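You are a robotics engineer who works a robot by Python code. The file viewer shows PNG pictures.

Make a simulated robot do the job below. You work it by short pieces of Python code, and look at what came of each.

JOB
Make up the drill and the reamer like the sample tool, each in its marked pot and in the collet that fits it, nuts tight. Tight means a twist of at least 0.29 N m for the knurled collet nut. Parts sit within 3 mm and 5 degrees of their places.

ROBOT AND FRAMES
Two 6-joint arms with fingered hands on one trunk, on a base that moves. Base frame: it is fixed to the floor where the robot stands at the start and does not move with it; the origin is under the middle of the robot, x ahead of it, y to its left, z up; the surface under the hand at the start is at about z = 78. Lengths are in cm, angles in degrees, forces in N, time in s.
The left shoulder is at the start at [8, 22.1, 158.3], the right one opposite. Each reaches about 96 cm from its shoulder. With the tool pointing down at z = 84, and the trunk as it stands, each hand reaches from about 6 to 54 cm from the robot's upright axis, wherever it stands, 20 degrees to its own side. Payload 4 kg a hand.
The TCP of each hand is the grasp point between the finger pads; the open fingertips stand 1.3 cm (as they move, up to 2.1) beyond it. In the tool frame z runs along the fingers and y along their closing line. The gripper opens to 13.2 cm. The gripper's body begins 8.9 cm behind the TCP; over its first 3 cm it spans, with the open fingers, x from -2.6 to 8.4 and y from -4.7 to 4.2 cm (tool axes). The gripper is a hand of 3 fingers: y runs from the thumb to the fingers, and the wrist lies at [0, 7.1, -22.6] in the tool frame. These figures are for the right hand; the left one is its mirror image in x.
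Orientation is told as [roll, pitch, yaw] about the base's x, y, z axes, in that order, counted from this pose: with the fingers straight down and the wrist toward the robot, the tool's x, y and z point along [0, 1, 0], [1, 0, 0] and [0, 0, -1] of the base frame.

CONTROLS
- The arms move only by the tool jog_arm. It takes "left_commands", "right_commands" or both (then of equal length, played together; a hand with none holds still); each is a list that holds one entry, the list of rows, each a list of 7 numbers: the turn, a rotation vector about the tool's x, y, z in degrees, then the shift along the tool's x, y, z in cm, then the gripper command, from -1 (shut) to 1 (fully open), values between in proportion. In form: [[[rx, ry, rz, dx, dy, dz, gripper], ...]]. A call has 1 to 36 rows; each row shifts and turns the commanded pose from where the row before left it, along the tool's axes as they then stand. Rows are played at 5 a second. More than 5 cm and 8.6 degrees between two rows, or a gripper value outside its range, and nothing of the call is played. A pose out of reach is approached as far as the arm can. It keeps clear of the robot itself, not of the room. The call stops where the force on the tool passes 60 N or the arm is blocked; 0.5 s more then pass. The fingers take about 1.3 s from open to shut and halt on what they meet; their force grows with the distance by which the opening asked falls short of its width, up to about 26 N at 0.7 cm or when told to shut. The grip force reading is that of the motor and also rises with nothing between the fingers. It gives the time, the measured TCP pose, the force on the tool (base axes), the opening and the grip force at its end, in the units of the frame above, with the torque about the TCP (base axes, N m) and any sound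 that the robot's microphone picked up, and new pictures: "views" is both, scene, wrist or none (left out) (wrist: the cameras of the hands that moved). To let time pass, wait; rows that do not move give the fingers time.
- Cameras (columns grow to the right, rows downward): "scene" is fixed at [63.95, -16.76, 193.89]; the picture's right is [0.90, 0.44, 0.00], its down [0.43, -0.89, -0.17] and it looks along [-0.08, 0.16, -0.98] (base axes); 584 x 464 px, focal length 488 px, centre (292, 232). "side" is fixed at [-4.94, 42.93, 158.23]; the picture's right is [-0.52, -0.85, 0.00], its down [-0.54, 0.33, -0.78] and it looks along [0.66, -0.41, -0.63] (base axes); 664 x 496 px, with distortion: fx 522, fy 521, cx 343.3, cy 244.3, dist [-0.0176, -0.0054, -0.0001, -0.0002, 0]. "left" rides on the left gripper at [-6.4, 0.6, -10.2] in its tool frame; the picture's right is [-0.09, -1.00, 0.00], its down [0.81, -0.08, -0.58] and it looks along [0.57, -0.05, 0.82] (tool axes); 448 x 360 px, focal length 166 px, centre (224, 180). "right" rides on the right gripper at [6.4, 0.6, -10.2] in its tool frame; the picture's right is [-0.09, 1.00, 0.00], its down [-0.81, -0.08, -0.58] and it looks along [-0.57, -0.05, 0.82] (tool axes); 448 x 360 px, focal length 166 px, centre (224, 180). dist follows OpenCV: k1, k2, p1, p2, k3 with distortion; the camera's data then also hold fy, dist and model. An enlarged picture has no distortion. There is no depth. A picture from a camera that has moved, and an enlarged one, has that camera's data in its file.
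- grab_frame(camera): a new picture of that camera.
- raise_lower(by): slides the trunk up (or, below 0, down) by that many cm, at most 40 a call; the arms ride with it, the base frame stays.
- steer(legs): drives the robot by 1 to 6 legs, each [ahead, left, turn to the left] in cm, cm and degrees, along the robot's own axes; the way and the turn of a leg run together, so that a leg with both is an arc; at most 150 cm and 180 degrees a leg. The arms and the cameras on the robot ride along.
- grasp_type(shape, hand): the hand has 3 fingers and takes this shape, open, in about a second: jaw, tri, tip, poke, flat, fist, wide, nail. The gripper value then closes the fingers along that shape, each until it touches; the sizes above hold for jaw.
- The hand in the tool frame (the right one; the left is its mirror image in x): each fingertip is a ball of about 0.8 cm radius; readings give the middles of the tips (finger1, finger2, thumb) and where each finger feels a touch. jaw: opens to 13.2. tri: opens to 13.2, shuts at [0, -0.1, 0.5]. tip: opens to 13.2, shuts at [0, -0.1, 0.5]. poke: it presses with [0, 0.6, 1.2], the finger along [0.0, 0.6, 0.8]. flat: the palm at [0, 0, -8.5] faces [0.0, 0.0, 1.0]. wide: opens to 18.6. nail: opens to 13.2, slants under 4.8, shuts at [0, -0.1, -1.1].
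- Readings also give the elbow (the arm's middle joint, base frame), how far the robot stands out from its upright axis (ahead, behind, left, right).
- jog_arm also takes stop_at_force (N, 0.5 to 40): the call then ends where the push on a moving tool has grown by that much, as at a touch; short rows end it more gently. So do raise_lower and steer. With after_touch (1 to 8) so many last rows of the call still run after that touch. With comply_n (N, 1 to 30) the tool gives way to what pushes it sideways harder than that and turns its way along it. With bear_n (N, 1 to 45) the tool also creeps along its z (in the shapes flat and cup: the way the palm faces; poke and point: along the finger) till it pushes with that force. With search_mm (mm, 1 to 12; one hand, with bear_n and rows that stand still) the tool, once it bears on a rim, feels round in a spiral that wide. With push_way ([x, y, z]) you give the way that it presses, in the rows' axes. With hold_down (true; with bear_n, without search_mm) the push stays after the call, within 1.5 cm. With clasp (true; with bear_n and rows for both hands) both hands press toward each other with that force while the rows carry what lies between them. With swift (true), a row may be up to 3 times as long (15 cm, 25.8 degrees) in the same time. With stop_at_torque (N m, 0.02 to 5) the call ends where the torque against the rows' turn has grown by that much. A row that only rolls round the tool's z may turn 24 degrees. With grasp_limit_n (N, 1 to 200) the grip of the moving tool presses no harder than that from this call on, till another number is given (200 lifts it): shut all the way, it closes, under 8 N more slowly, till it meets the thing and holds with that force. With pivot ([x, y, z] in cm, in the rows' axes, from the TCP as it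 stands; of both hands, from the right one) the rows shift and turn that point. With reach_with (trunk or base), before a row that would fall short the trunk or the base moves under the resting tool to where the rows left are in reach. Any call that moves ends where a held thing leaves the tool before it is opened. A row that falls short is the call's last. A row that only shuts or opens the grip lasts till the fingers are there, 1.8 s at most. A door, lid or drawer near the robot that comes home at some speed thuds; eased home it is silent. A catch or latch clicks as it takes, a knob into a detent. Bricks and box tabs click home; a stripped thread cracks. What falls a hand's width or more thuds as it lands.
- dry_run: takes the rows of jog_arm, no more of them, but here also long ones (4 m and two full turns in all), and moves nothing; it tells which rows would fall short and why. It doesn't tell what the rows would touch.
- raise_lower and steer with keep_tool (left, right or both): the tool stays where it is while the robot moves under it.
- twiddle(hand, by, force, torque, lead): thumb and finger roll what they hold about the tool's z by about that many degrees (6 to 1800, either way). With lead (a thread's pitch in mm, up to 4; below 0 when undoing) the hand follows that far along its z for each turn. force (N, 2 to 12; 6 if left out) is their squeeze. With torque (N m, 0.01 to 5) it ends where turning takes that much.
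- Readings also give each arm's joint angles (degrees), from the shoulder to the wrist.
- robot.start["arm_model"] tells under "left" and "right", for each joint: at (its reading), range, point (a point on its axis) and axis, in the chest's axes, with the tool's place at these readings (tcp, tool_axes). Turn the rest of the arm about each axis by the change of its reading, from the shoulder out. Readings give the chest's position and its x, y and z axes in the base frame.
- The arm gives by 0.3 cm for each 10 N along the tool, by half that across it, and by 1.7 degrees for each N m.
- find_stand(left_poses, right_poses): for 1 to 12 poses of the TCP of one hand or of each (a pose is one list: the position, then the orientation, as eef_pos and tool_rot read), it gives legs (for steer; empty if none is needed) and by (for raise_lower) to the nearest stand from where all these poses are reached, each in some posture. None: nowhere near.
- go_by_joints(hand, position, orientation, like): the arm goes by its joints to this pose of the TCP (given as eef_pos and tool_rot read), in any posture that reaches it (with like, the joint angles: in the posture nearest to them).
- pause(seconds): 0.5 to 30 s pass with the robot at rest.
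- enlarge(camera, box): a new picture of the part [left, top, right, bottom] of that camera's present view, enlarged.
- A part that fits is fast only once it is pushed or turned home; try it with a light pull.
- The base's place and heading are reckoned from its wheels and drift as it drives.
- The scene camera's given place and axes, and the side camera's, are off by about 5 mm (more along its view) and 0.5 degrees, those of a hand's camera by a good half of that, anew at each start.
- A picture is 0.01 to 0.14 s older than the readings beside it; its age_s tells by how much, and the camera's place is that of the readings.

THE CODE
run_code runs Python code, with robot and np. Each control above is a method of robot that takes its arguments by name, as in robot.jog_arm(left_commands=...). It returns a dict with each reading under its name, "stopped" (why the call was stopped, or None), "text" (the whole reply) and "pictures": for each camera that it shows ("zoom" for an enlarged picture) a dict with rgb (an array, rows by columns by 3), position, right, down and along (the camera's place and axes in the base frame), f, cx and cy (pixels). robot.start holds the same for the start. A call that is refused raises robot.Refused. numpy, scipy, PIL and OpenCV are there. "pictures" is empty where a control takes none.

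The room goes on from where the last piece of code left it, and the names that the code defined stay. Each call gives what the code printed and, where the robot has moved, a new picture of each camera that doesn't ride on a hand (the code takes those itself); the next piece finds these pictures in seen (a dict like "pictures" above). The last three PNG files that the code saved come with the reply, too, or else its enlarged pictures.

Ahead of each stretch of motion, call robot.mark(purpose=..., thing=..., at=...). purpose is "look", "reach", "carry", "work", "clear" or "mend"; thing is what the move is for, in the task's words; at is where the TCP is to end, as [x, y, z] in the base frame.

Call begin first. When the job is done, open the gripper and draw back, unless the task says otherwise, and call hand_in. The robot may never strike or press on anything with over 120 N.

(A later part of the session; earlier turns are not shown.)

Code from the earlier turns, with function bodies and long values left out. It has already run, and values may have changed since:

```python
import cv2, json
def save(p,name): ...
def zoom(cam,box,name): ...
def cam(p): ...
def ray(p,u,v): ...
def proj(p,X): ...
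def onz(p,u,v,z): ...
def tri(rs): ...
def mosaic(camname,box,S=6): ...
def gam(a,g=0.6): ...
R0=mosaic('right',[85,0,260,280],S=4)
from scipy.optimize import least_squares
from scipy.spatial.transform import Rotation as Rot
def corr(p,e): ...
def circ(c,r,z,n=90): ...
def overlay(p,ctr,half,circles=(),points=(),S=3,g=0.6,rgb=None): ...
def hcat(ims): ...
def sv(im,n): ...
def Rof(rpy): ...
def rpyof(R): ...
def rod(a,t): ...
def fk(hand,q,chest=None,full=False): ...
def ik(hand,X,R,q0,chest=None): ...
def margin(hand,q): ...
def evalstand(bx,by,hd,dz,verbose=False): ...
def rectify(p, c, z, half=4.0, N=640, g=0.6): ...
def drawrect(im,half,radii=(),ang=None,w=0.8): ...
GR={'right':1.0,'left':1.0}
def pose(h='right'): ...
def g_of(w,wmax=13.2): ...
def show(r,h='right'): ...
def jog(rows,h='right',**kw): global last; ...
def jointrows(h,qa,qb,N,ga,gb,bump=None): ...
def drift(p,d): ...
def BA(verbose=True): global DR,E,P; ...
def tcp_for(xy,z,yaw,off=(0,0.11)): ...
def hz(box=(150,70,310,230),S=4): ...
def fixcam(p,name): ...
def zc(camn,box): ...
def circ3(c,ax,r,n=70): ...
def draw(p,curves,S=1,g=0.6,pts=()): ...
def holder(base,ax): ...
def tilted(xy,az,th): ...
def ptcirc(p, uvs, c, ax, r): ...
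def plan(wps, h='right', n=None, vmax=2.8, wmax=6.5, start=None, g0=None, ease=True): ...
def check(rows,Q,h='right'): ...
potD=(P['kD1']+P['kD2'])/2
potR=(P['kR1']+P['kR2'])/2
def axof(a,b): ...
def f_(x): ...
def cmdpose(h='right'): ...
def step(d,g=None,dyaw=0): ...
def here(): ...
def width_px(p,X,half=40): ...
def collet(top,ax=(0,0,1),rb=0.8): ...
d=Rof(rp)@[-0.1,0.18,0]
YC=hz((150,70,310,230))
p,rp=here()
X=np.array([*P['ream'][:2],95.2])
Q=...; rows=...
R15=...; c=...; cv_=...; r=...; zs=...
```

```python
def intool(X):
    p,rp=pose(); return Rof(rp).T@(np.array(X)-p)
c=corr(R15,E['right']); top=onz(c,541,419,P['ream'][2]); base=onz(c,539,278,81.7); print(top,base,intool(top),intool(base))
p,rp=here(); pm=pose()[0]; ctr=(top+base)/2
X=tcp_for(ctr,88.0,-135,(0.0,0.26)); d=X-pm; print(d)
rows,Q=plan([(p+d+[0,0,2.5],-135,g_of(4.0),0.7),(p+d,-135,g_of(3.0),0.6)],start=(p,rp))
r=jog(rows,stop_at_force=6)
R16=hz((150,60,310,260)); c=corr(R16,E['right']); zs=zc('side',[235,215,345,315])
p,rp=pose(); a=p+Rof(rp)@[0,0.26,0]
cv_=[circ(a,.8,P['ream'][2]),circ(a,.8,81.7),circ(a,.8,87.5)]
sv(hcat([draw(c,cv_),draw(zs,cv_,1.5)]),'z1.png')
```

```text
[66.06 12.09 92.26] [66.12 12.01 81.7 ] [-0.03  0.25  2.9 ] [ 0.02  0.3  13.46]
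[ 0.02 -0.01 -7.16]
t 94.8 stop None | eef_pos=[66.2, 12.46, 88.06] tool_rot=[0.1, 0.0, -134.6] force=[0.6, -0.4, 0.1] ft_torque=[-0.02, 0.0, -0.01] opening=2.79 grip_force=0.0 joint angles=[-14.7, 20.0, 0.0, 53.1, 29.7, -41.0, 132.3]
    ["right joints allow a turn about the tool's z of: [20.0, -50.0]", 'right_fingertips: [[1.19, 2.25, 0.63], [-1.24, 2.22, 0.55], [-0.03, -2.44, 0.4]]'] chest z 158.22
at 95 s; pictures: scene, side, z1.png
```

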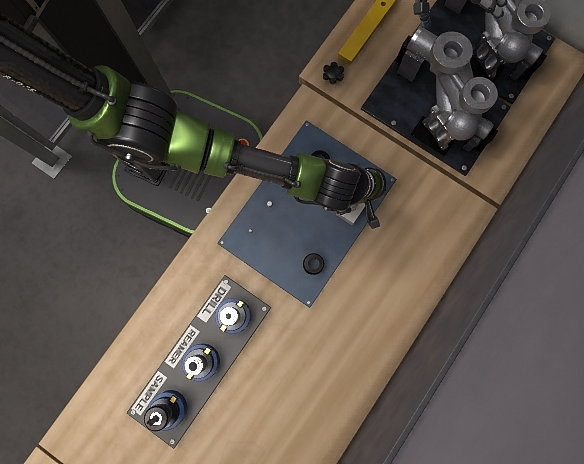

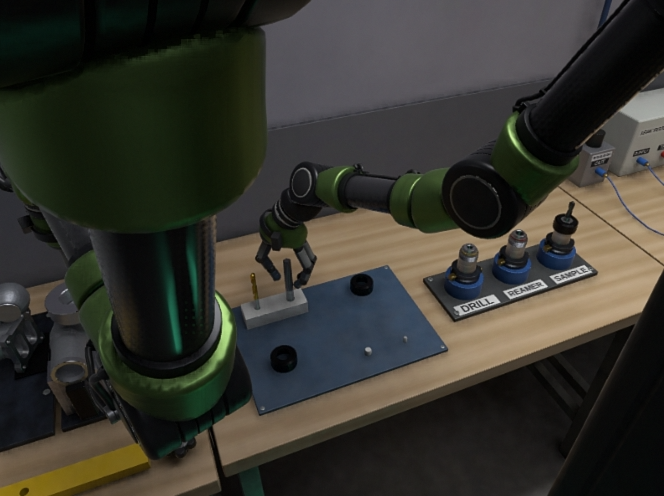

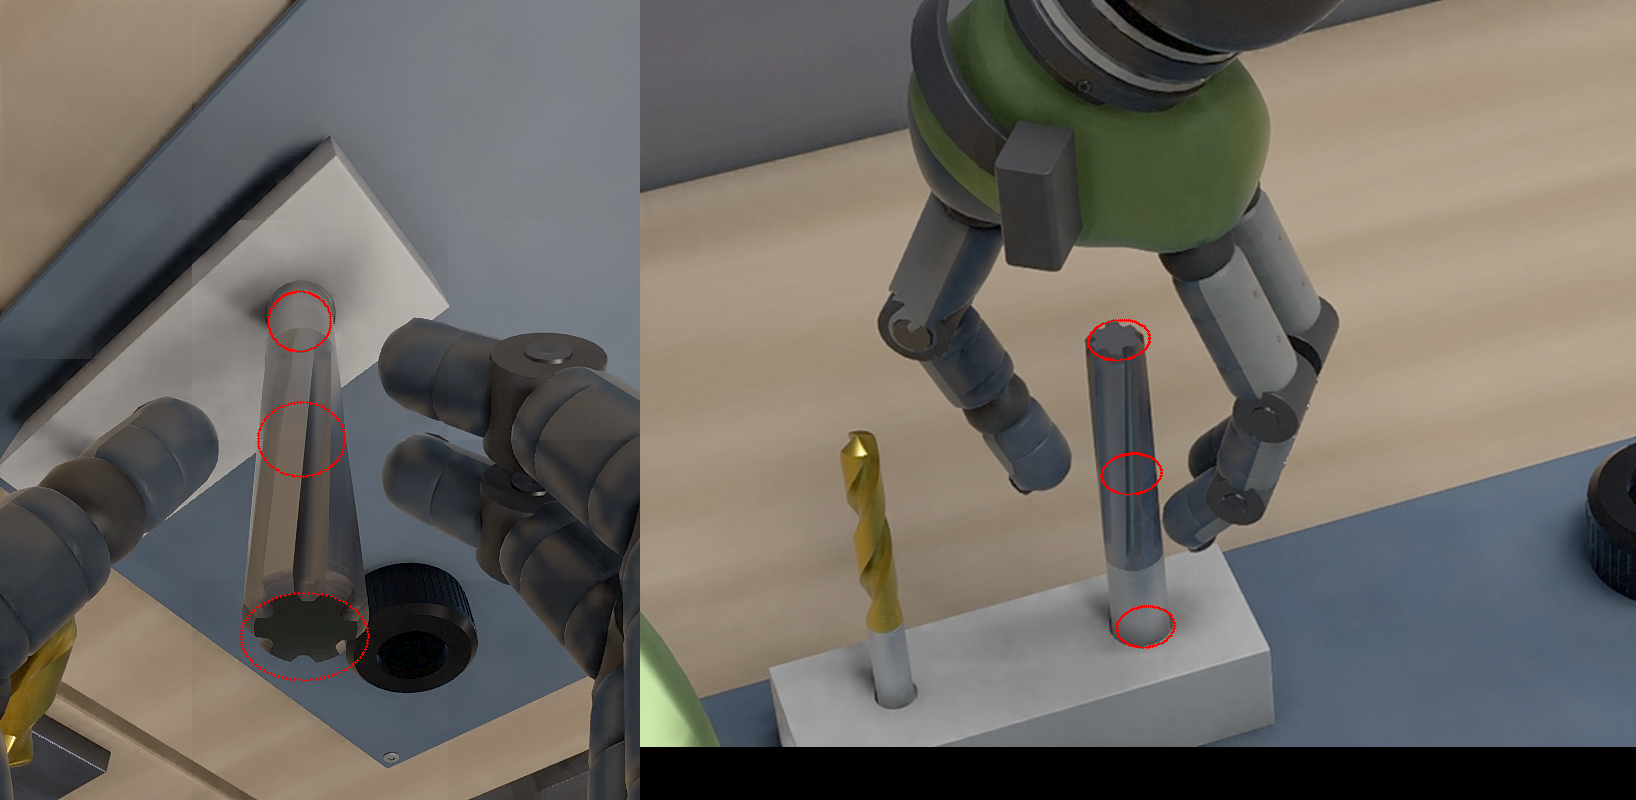

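```python
r=jog([[0,0,0,0.15,0,0,g_of(2.2)],[0,0,0,0,0,0,-1],[0,0,0,0,0,0,-1]],grasp_limit_n=10)
R17=hz((150,60,310,260)); zs=zc('side',[235,215,345,315]); G_re=(pose(),cmdpose())
sv(hcat([gam(R17['rgb']),gam(zs['rgb'])]),'z1.png')
```

```text
t 96.8 stop None | eef_pos=[66.23, 12.09, 88.09] tool_rot=[0.1, -0.1, -134.6] force=[-0.1, 0.8, 0.4] ft_torque=[-0.03, 0.0, -0.03] opening=0.53 grip_force=7.3 joint angles=[-14.4, 20.1, 0.0, 52.9, 29.9, -41.1, 132.0]
    ["right joints allow a turn about the tool's z of: [20.0, -50.0]", 'right_mean force: [0.0, -0.06, 0.04]', 'right_fingertips: [[1.26, 0.73, 0.52], [-1.14, 1.17, 0.51], [-0.01, -1.26, 0.48]]', 'right_touch: [[0.61, 0.42, 0.48], [-0.79, 0.76, 0.48], [-0.14, -0.59, 0.41]]'] chest z 158.22
at 97 s; pictures: scene, side, z1.png
```

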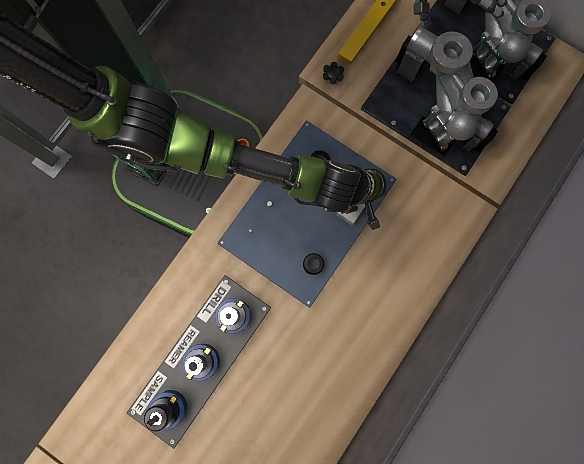

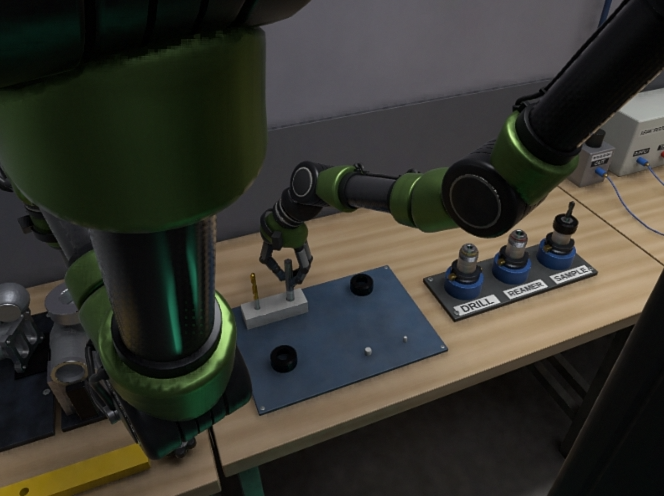

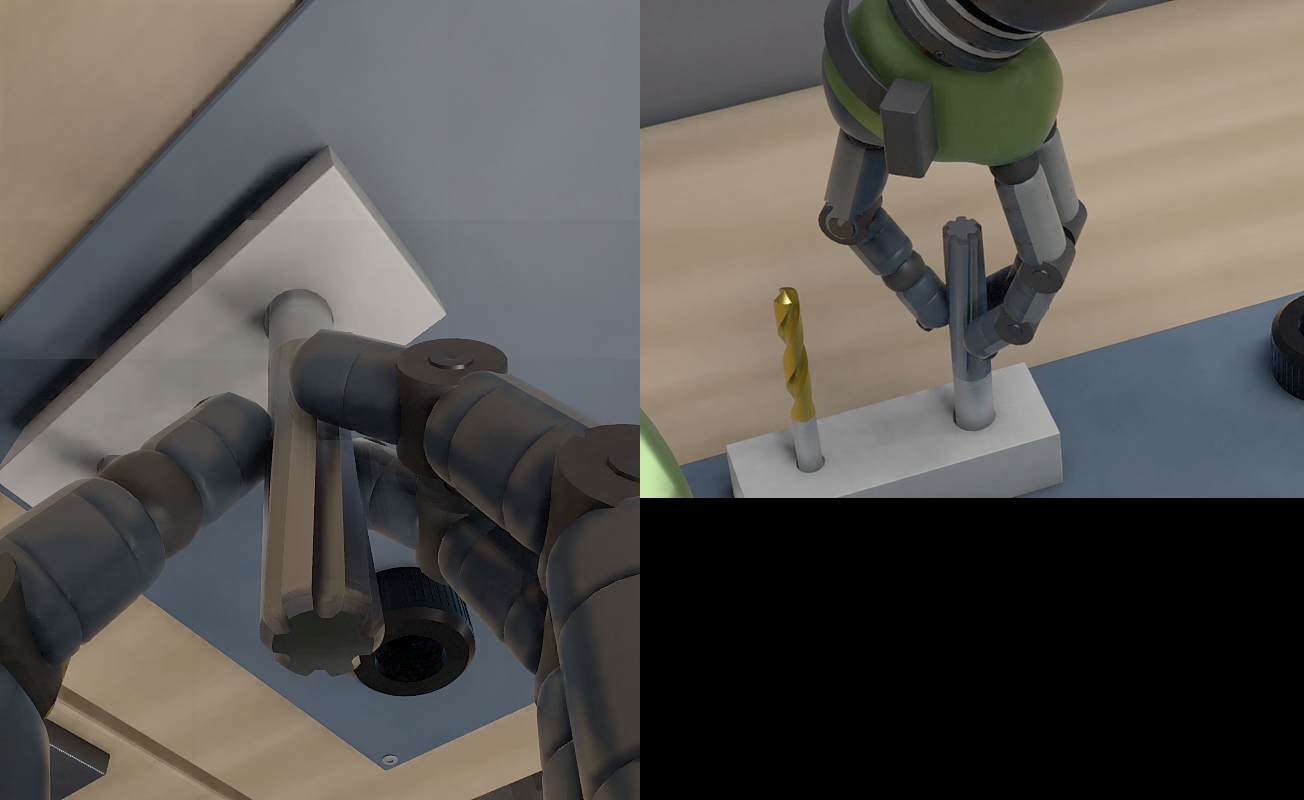

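```python
p,rp=here()
X=tcp_for(potR,100.7,-150,(0.0,0.2))
robot.mark(purpose='carry',thing='reamer to the red collet',at=list(map(float,X+[0,0,-5.8])))
rows,Q=plan([(p+[0,0,3.6],rp,None,0.42)],start=(p,rp),ease=False)
r=jog(rows,stop_at_force=9)
R18=hz((150,60,310,260)); zs=zc('side',[235,205,345,305]); c=corr(R18,E['right'])
sv(hcat([gam(R18['rgb']),gam(zs['rgb'])]),'z1.png'); print(cmdpose())
```

```text
t 99.3 stop None | eef_pos=[66.26, 12.05, 91.64] tool_rot=[0.1, 0.0, -134.7] force=[-0.4, -0.2, -2.5] ft_torque=[-0.03, -0.03, 0.0] opening=0.45 grip_force=10.1 joint angles=[-14.4, 17.5, 0.0, 63.1, 26.2, -47.8, 137.1]
    ["right joints allow a turn about the tool's z of: [20.0, -80.0]", 'right_fingertips: [[1.26, 0.73, 0.52], [-1.19, 1.06, 0.51], [-0.07, -1.22, 0.39]]', 'right_touch: [[0.57, 0.38, 0.51], [-0.82, 0.75, 0.46], [-0.12, -0.67, 0.42]]'] chest z 158.22
[66.33 12.24 91.71]
at 99 s; pictures: scene, side, z1.png
```

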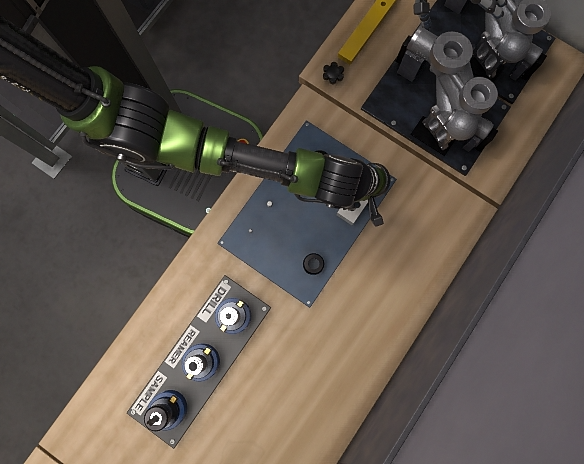

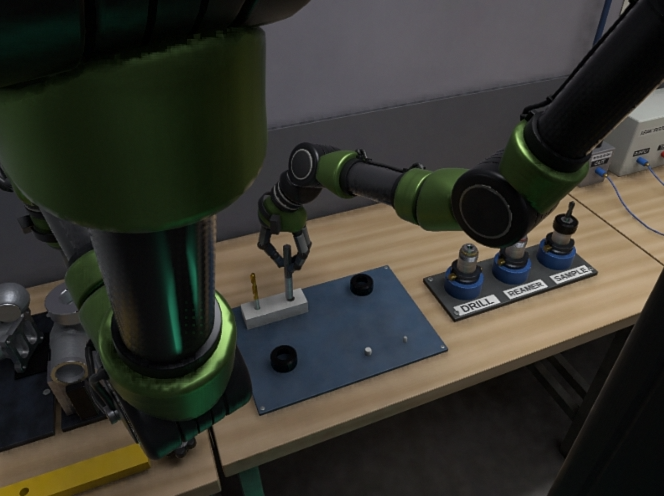

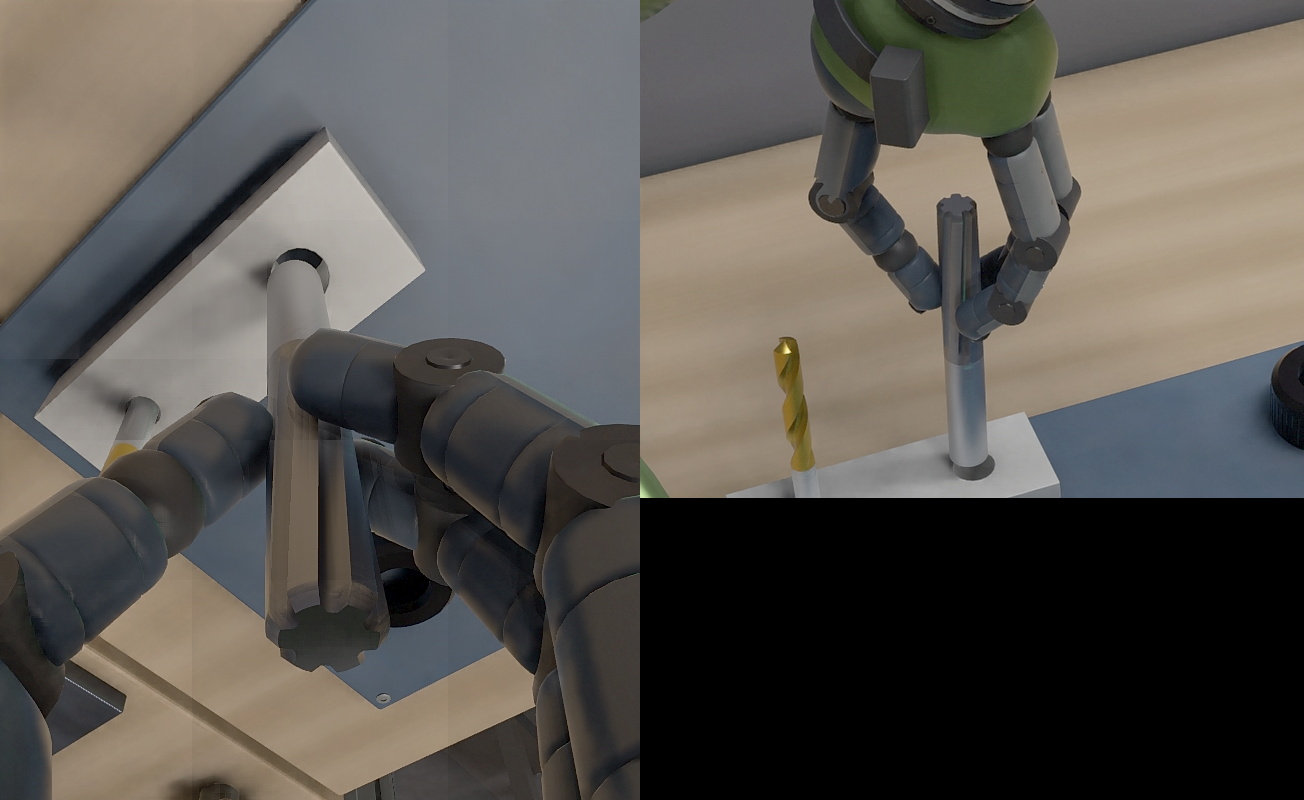

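```python
def sil(p,uvs,a,ax,r):
    # distance of picked silhouette rays from the axis, minus r
    out=[]
    for u in uvs:
        o,d=ray(p,*u); n=np.cross(d,ax); n/=np.linalg.norm(n); out.append(abs((o-a)@n)-r)
    return np.array(out)
def ptres(p,uv,X):
    o,d=ray(p,*uv); v=X-o; return (v-d*(v@d))
c=corr(R18,E['right']); zs=zc('side',[235,205,345,305])
hs=[(267,290),(267,340),(266,520),(265,600),(323,285),(328,325),(377,550),(386,610)]
hb=[(272,272),(283,262),(296,259),(310,263),(319,273)]
ss=[(297,215),(305,370),(308,450),(337,215),(345,370),(347,450)]
sb=[(311,461),(328,468),(344,460)]
def f_(x):
    b=x[:3];ax=axof(*x[3:5]);L=x[5]
    return np.concatenate([sil(c,hs,b,ax,.79),ptcirc(c,hb,b+ax*.08,ax,.78),ptres(c,(328,641),b+ax*L),.4*sil(zs,ss,b,ax,.79),.4*ptcirc(zs,sb,b+ax*.08,ax,.78),.4*ptres(zs,(317,205),b+ax*L)])
s=least_squares(f_,[66.2,12.2,82.3,0,0,13.5]); print(s.x,s.fun.round(2))
b=s.x[:3];ax=axof(*s.x[3:5]);L=s.x[5]
bt,tt=intool(b),intool(b+ax*L); print('in tool: bottom',bt,'top',tt)
```

```text
[66.27 12.28 82.16 -1.55 -1.08 13.59] [-0.01 -0.01 -0.    0.01  0.06 -0.02  0.06  0.02 -0.02 -0.01  0.01  0.04  0.05  0.    0.01  0.01  0.04  0.07  0.1  -0.06 -0.05 -0.08  0.08  0.01 -0.09 -0.04
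 -0.03 -0.03]
in tool: bottom [-0.17 -0.18  9.48] top [-0.23  0.26 -4.1 ]
at 99 s; pictures: 398_zoom.png
```

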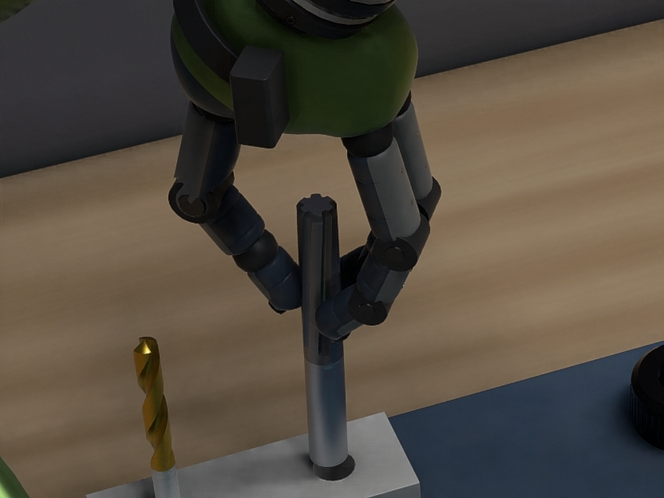

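```python
def plumb(bt,tt,yaw,xy,zb):
    a=(bt-tt)/np.linalg.norm(bt-tt); R=Rof([0,0,yaw]); w=R@a
    v=np.cross(w,[0,0,-1]); R2=Rot.from_rotvec(v/np.linalg.norm(v)*np.arcsin(np.linalg.norm(v))).as_matrix()@R
    return np.array([xy[0],xy[1],zb])-R2@bt, rpyof(R2)
p,rp=here(); X,ro=plumb(bt,tt,-150,potR,91.2); print(X,ro)
rows,Q=plan([(p+[-0.3,-1,3.5],rp,None,1.5),(p+[-4.5,-12,10],[ro[0]/2,ro[1]/2,-139],None,2.8),([54.5,-21,103],[ro[0],ro[1],-147],None,3.0),(X+[0.7,2.6,1.9],ro,None,2.6),(X,ro,None,0.9)],start=(p,rp))
if check(rows,Q):
    r=jog(rows); print('cmd',cmdpose(),X)
    R19=hz((170,70,290,250),S=6); c=corr(R19,E['right']); zs=zc('side',[470,170,575,260])
    p,rp=pose(); b=p+Rof(rp)@bt; t_=p+Rof(rp)@tt
    cv_=[circ3(b,t_-b,.78),circ3(t_,t_-b,.78),circ(potR,.93,90.47),circ(potR,1.22,90.47)]
    sv(hcat([draw(c,cv_),draw(zs,cv_,1.8)]),'z1.png')
```

```text
[ 50.26 -34.98 100.68] [  -0.24   -1.86 -150.  ]
24 rows; margin 24 every row is in reach
t 105.1 stop None | eef_pos=[50.31, -34.87, 100.62] tool_rot=[-0.5, -2.1, -149.9] force=[-0.7, -0.8, -2.4] ft_torque=[-0.01, -0.03, 0.02] opening=0.45 grip_force=10.3 joint angles=[47.8, 10.4, 0.0, 88.5, 36.9, -89.8, 105.4]
    ["right joints allow a turn about the tool's z of: [60.0, -40.0]", 'right_fingertips: [[1.26, 0.73, 0.52], [-1.19, 1.06, 0.51], [-0.07, -1.22, 0.39]]', 'right_touch: [[0.57, 0.52, 0.51], [-0.8, 0.7, 0.48], [-0.17, -0.63, 0.39]]'] chest z 158.35
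cmd [ 50.25 -35.   100.63] [ 50.26 -34.98 100.68]
at 105 s; pictures: scene, side, z1.png
```

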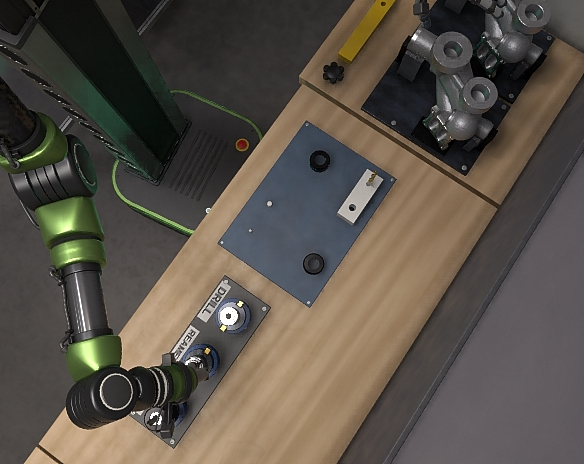

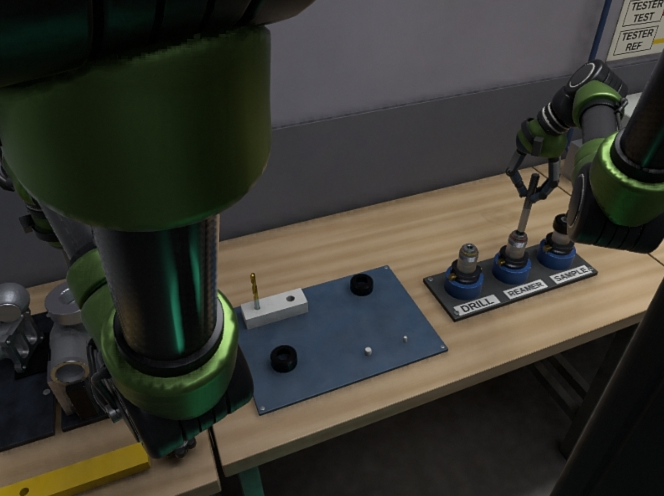

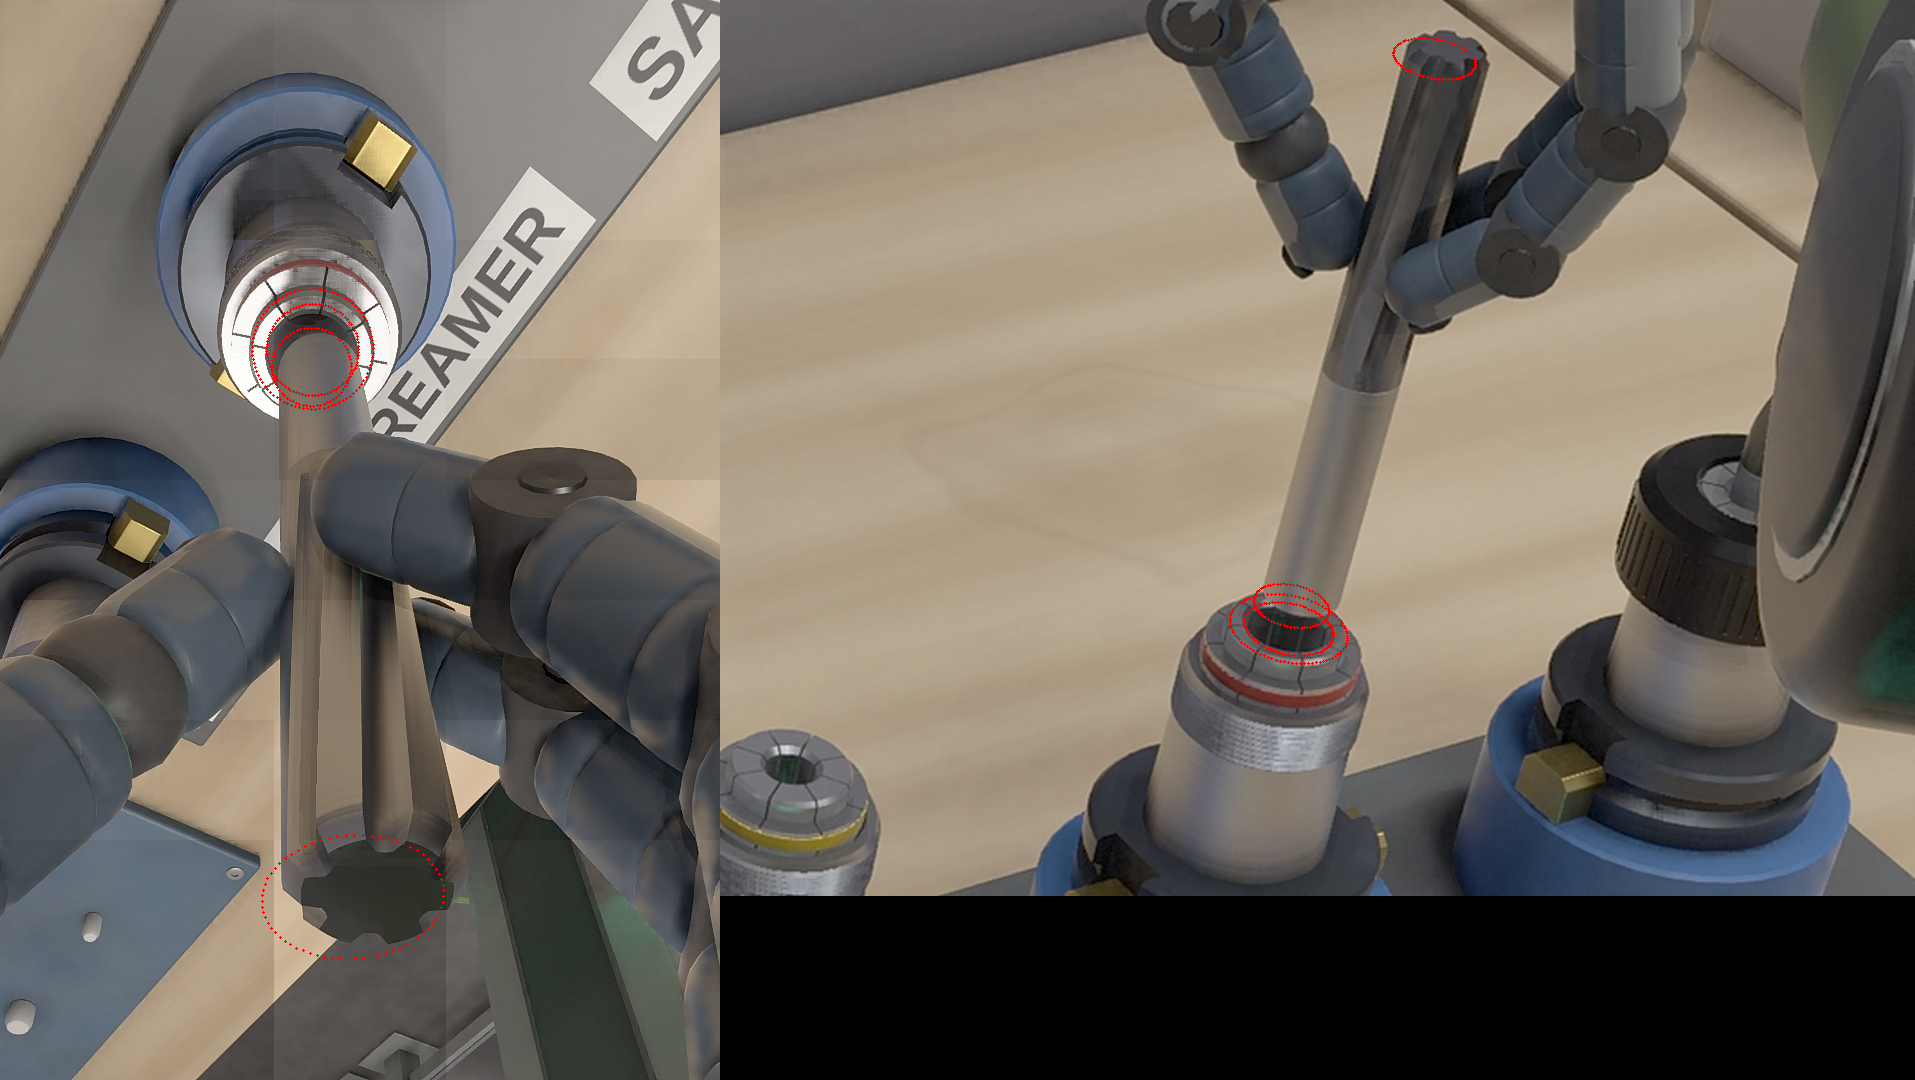

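```python
def toolframe(p):
    # tool pose that goes with a hand picture (uncorrected camera data)
    B=np.stack([p['right'],p['down'],p['along']],1); R=B@MOUNT_R.T; return p['position']-R@MOUNT_T,R
Rs_=Rof(robot.start['right_tool_rot']); B=np.stack([R0['right'],R0['down'],R0['along']],1)
MOUNT_R=Rs_.T@B; MOUNT_T=Rs_.T@(R0['position']-np.array(robot.start['right_eef_pos'])); print(MOUNT_T,MOUNT_R.T)
for v in(R15,R16,R17,R18,R19):
    t_,R=toolframe(v); print(t_,rpyof(R))
zh=zc('right',[205,110,242,140]); zs=zc('side',[500,220,536,250]); zt=zc('scene',[180,345,220,380])
sv(hcat([cv2.resize(gam(z['rgb']),None,fx=1,fy=1) for z in(zh,zs,zt)]),'z1.png'); print(zh['rgb'].shape,zs['rgb'].shape,zt['rgb'].shape)
```

```text
[  6.4    0.46 -10.2 ] [[-0.09  1.   -0.  ]
 [-0.81 -0.08 -0.58]
 [-0.57 -0.05  0.82]]
[66.09 12.05 95.1 ] [   0.19    0.19 -135.24]
[66.11 12.16 87.99] [   0.24    0.15 -134.59]
[66.2  12.08 87.97] [   0.13    0.08 -134.65]
[66.3  12.01 91.53] [   0.2     0.11 -134.68]
[ 50.2  -35.01 100.57] [  -0.42   -2.08 -149.94]
(360, 448, 3) (498, 664, 3) (464, 584, 3)
at 105 s; pictures: z1.png
```

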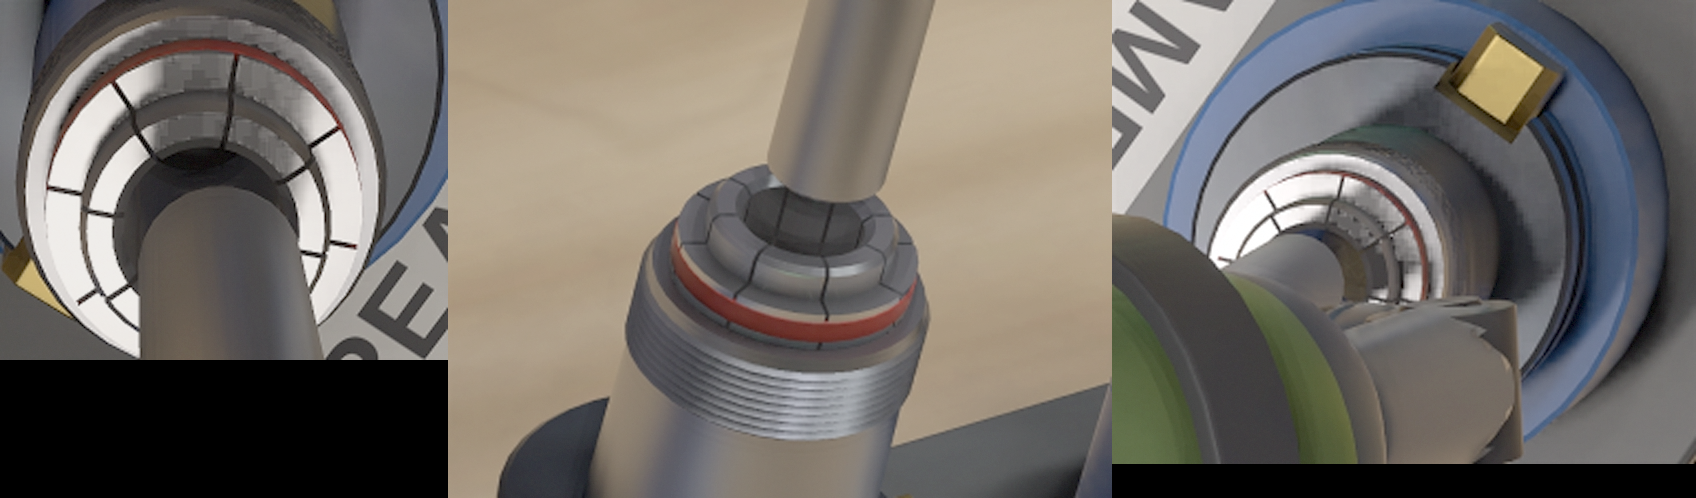

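```python
Z=np.array([0,0,1.])
def rel_fit(data,zc_,rb,rs,extra=None,b0=None):
    # data: per camera (cam, bore points, shank-end points, silhouette points, weight); each camera gets its own bore centre
    ctrs=[]
    for cam_,bp,_,_,_ in data:
        s=least_squares(lambda x:ptcirc(cam_,bp,np.array([x[0],x[1],zc_]),Z,rb),b0[:2]); ctrs.append(np.array([*s.x,zc_])); print('bore',s.x,np.abs(s.fun).max().round(2))
    def f_(x):
        ax=axof(*x[3:5]); r=[]
        for (cam_,_,ep,sp,w),c0 in zip(data,ctrs):
            b=c0+x[:3]; r+=[w*ptcirc(cam_,ep,b+ax*0.05,ax,rs-0.02)]
            if len(sp): r+=[w*sil(cam_,sp,b,ax,rs)]
        if extra: r+=extra(x,ctrs,ax)
        return np.concatenate(r)
    s=least_squares(f_,[0,0,0.7,0,0]); print('offset',s.x[:3],'lean',s.x[3:],'res',np.abs(s.fun).max().round(2)); return s.x,ctrs
c19=corr(R19,E['right']); zs2=zc('side',[470,170,575,260])
data=[(zh,[(112,232),(125,188),(160,157),(205,146),(250,157),(285,190),(299,232),(120,272)],[(139,255),(150,222),(180,195),(220,185),(260,195),(288,222)],[(139,300),(139,355),(305,280),(320,355)],1),
(zs,[(289,212),(300,194),(310,238),(345,254),(385,257),(415,248),(428,229),(420,210)],[(321,170),(335,187),(365,200),(395,203),(422,196),(436,183)],[(324,150),(357,5),(442,160),(485,5)],1),
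(zt,[(200,223),(230,231),(250,255),(256,280)],[(165,240),(190,233),(215,244),(230,268),(231,290)],[],0.5)]
ex=lambda x,cs,ax:[ptres(c19,(377,891),cs[0]+x[:3]+ax*13.55),0.7*ptres(zs2,((1446-720)/1.8,49/1.8),cs[1]+x[:3]+ax*13.55)]
x,ctrs=rel_fit(data,90.47,0.93,0.8,ex,potR)
```

```text
bore [ 50.  -34.7] 0.03
bore [ 50.09 -34.91] 0.06
bore [ 50.05 -34.86] 0.01
offset [-0.08 -0.04  0.8 ] lean [ 0.55 -1.05] res 0.04
at 105 s; pictures: 417_zoom.png
```

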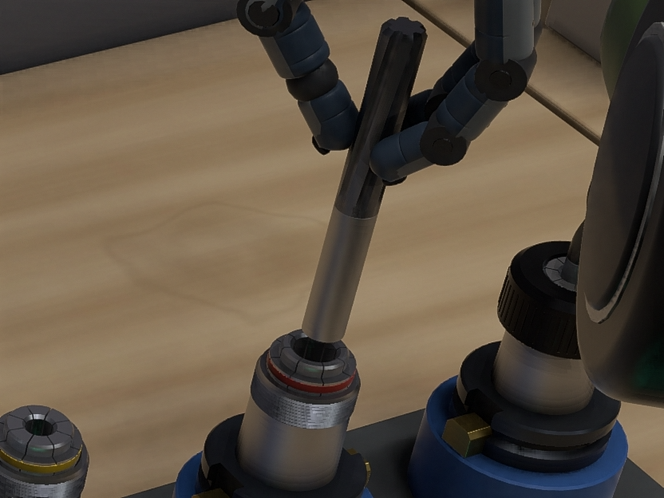

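```python
def corrected(x,arm):
    p,rp=here(); R=Rof(rp); ax=axof(*x[3:5]); v=np.cross(ax,Z); dR=Rot.from_rotvec(v).as_matrix()
    b=p+R@arm; b2=b-np.array([x[0],x[1],0]); R2=dR@R
    return p,rp,b2-R2@arm,rpyof(R2)
p,rp,X,ro=corrected(x,bt); print(p,X,rp,ro)
rows,Q=plan([(X+[0,0,-0.35],ro,None,0.2),(X+[0,0,-1.5],ro,None,0.16),(X+[0,0,-5.0],ro,None,0.4),(X+[0,0,-6.2],ro,None,0.2)],start=(p,rp),ease=False)
print(len(rows)); r=jog(rows,stop_at_force=5)
R20=hz((170,70,290,250),S=4); zs=zc('side',[470,180,575,270])
sv(hcat([gam(R20['rgb']),cv2.resize(gam(zs['rgb']),None,fx=1.5,fy=1.5)]),'z1.png')
```

```text
[ 50.25 -35.   100.63] [ 50.23 -34.78 100.64] [  -0.5   -2.1 -149.9] [   0.68   -2.15 -149.94]
25
t 107.6 stop stopped in row 10 (right hand): the force on the tool changed by as much as was asked; the commanded pose now lies on the row's line, as far along as the tool got | eef_pos=[50.22, -34.8, 99.83] tool_rot=[0.3, -2.3, -150.0] force=[0.5, -1.1, 0.7] ft_torque=[-0.01, 0.03, 0.01] opening=0.41 grip_force=10.4 joint angles=[47.6, 9.5, 0.0, 88.1, 36.6, -88.1, 104.3]
    ["right joints allow a turn about the tool's z of: [60.0, -50.0]", "stopped in row 10 (right hand): the force on the tool changed by as much as was asked; the commanded pose now lies on the row's line, as far along as the tool got", 'right_fingertips: [[1.26, 0.73, 0.52], [-1.2, 1.01, 0.46], [-0.07, -1.22, 0.39]]', 'right_touch: [[0.64, 0.49, 0.52], [-0.84, 0.73, 0.47], [0.05, -0.56, 0.39]]'] chest z 158.35
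at 108 s; pictures: scene, side, z1.png
```

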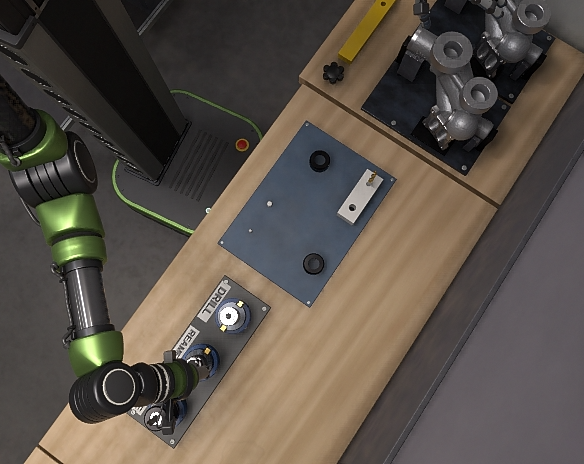

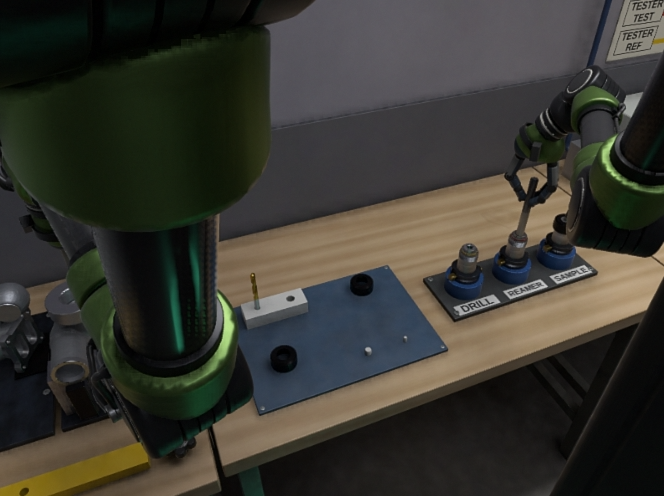

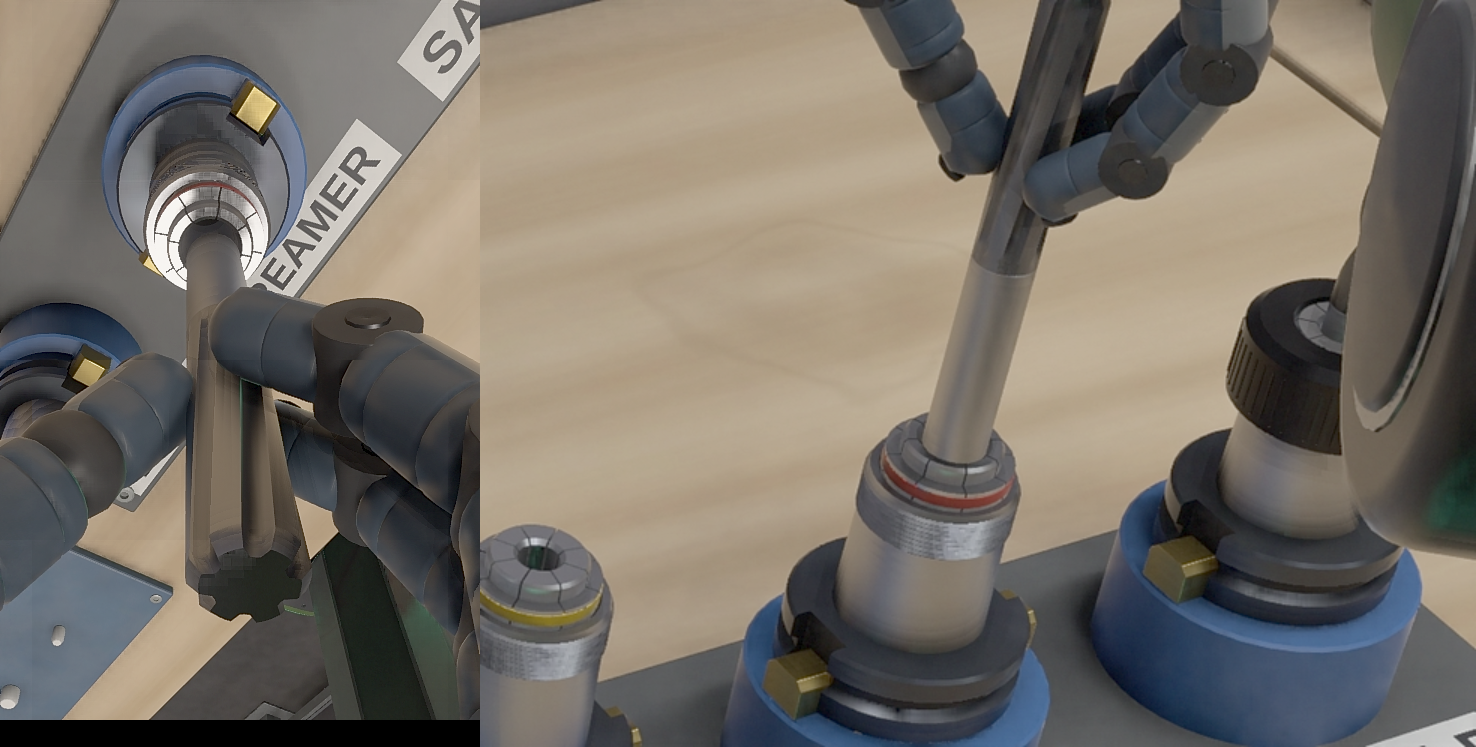

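```python
zh=zc('right',[205,112,242,142]); zs=zc('side',[500,220,536,250]); zt=zc('scene',[180,345,220,380])
sv(hcat([gam(z['rgb']) for z in(zh,zs,zt)]),'z1.png'); print(cmdpose())
```

```text
[ 50.27 -34.81  99.65]
at 108 s; pictures: scene, side, z1.png
```

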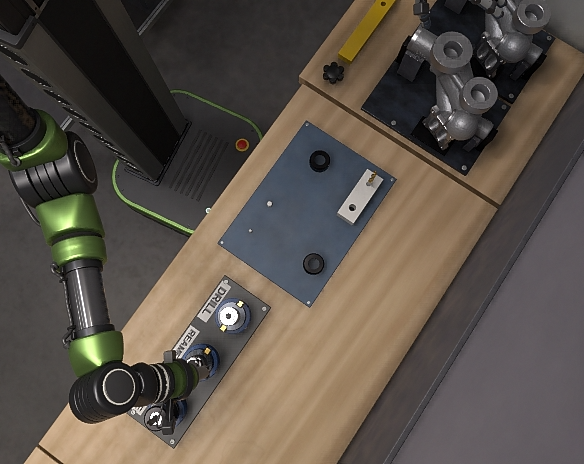

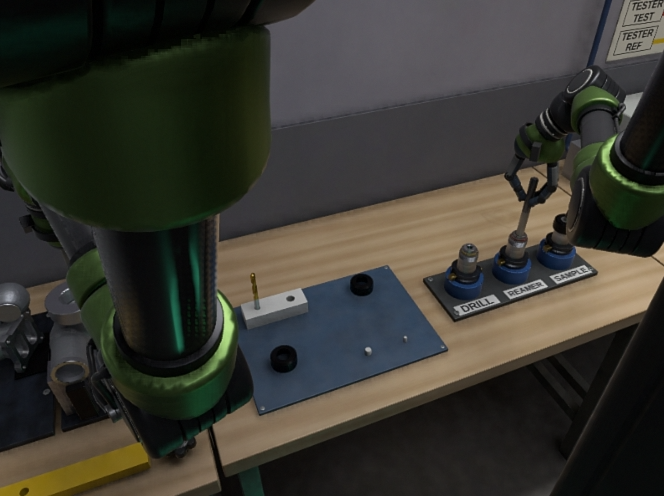

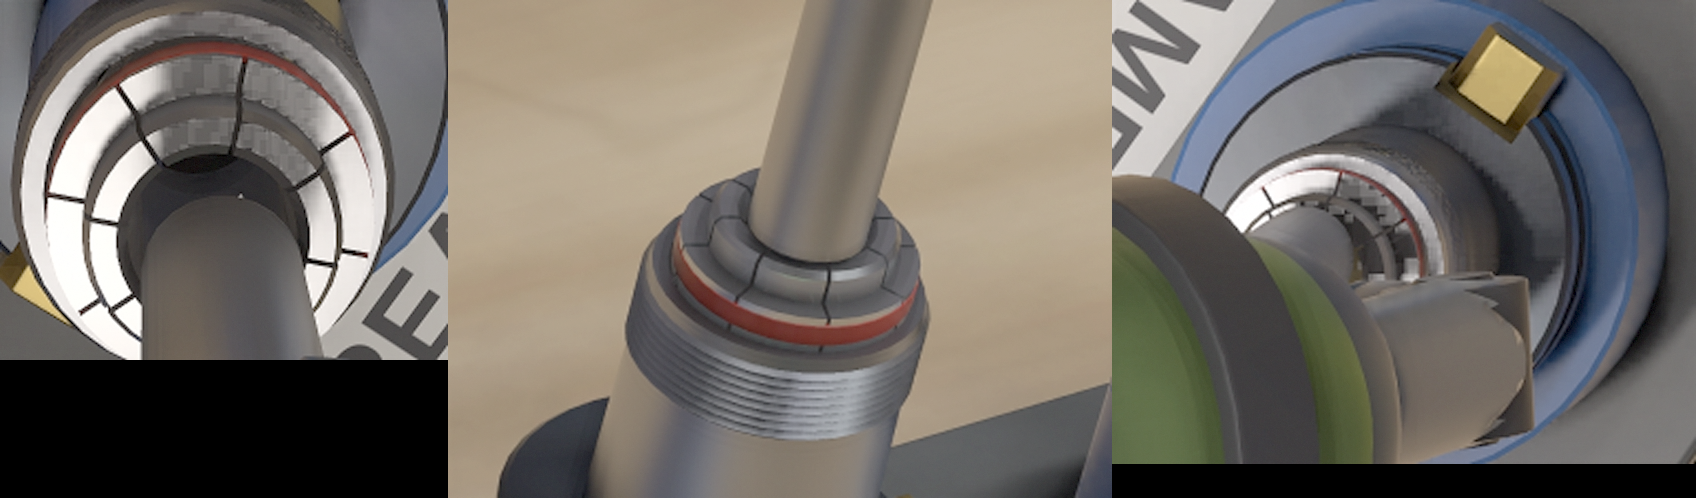

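```python
c20=corr(R20,E['right']); zs2=zc('side',[470,170,575,260])
data=[(zh,[(117,240),(130,196),(165,165),(210,154),(255,165),(292,198),(306,240),(128,285)],[(143,268),(153,236),(183,207),(223,196),(263,207),(292,236)],[(142,310),(142,355),(308,290),(321,355)],1),
(zs,[(291,220),(310,243),(345,261),(385,265),(415,255),(428,236)],[(302,222),(314,240),(345,257),(378,262),(405,255),(418,240)],[(312,170),(354,5),(430,195),(482,5)],1)]
x,ctrs=rel_fit(data,90.47,0.93,0.8,lambda x,cs,ax:[ptres(c20,(250,584),cs[0]+x[:3]+ax*13.55),np.array([x[2]*3])],potR)
sv(draw(zs2,[circ3(ctrs[1]+x[:3]+axof(*x[3:5])*13.55,Z,.78),circ3(ctrs[1]+x[:3],Z,.78)],1.5),'z1.png')
```

```text
bore [ 49.85 -34.67] 0.03
bore [ 49.98 -34.81] 0.02
offset [-0.16  0.18  0.02] lean [ 1.31 -2.28] res 0.05
at 108 s; pictures: z1.png
```

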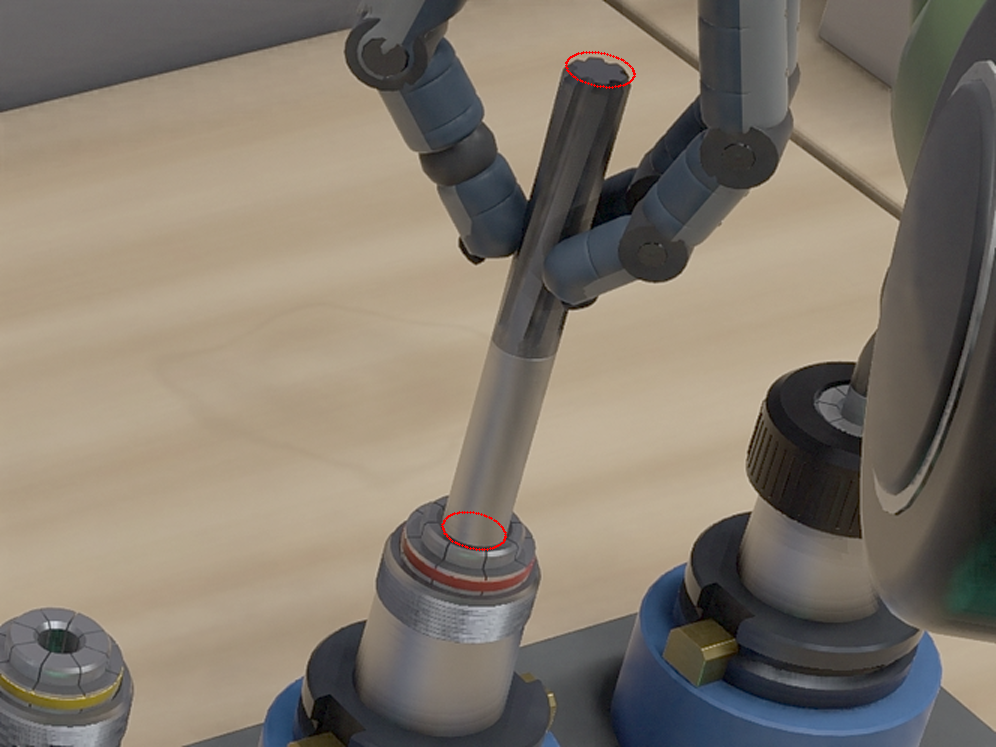

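```python
robot.mark(purpose='mend',thing='reamer, centre it on the red collet',at=list(map(float,pose()[0]+[0.24,-0.25,0.3])))
r=jog([step([0.04,-0.04,0.3]),step([0.12,-0.12,0.1]),step([0.08,-0.09,0])])
zh=zc('right',[205,112,242,142]); zs=zc('side',[500,220,536,250]); zt=zc('scene',[180,345,220,380]); R21=hz((170,70,290,250),S=4)
sv(hcat([gam(z['rgb']) for z in(zh,zs,R21)]),'z1.png')
```

```text
t 108.5 stop None | eef_pos=[50.34, -35.09, 100.16] tool_rot=[0.3, -2.3, -150.0] force=[0.3, 0.5, -1.7] ft_torque=[0.0, -0.02, -0.04] opening=0.4 grip_force=10.1 joint angles=[47.7, 9.9, 0.0, 88.2, 36.6, -88.5, 104.5]
    ["right joints allow a turn about the tool's z of: [60.0, -40.0]", 'right_fingertips: [[1.22, 0.64, 0.63], [-1.2, 1.01, 0.46], [-0.07, -1.22, 0.39]]', 'right_touch: [[0.58, 0.48, 0.44], [-0.74, 0.71, 0.51], [0.0, -0.65, 0.41]]'] chest z 158.35
at 108 s; pictures: scene, side, z1.png
```

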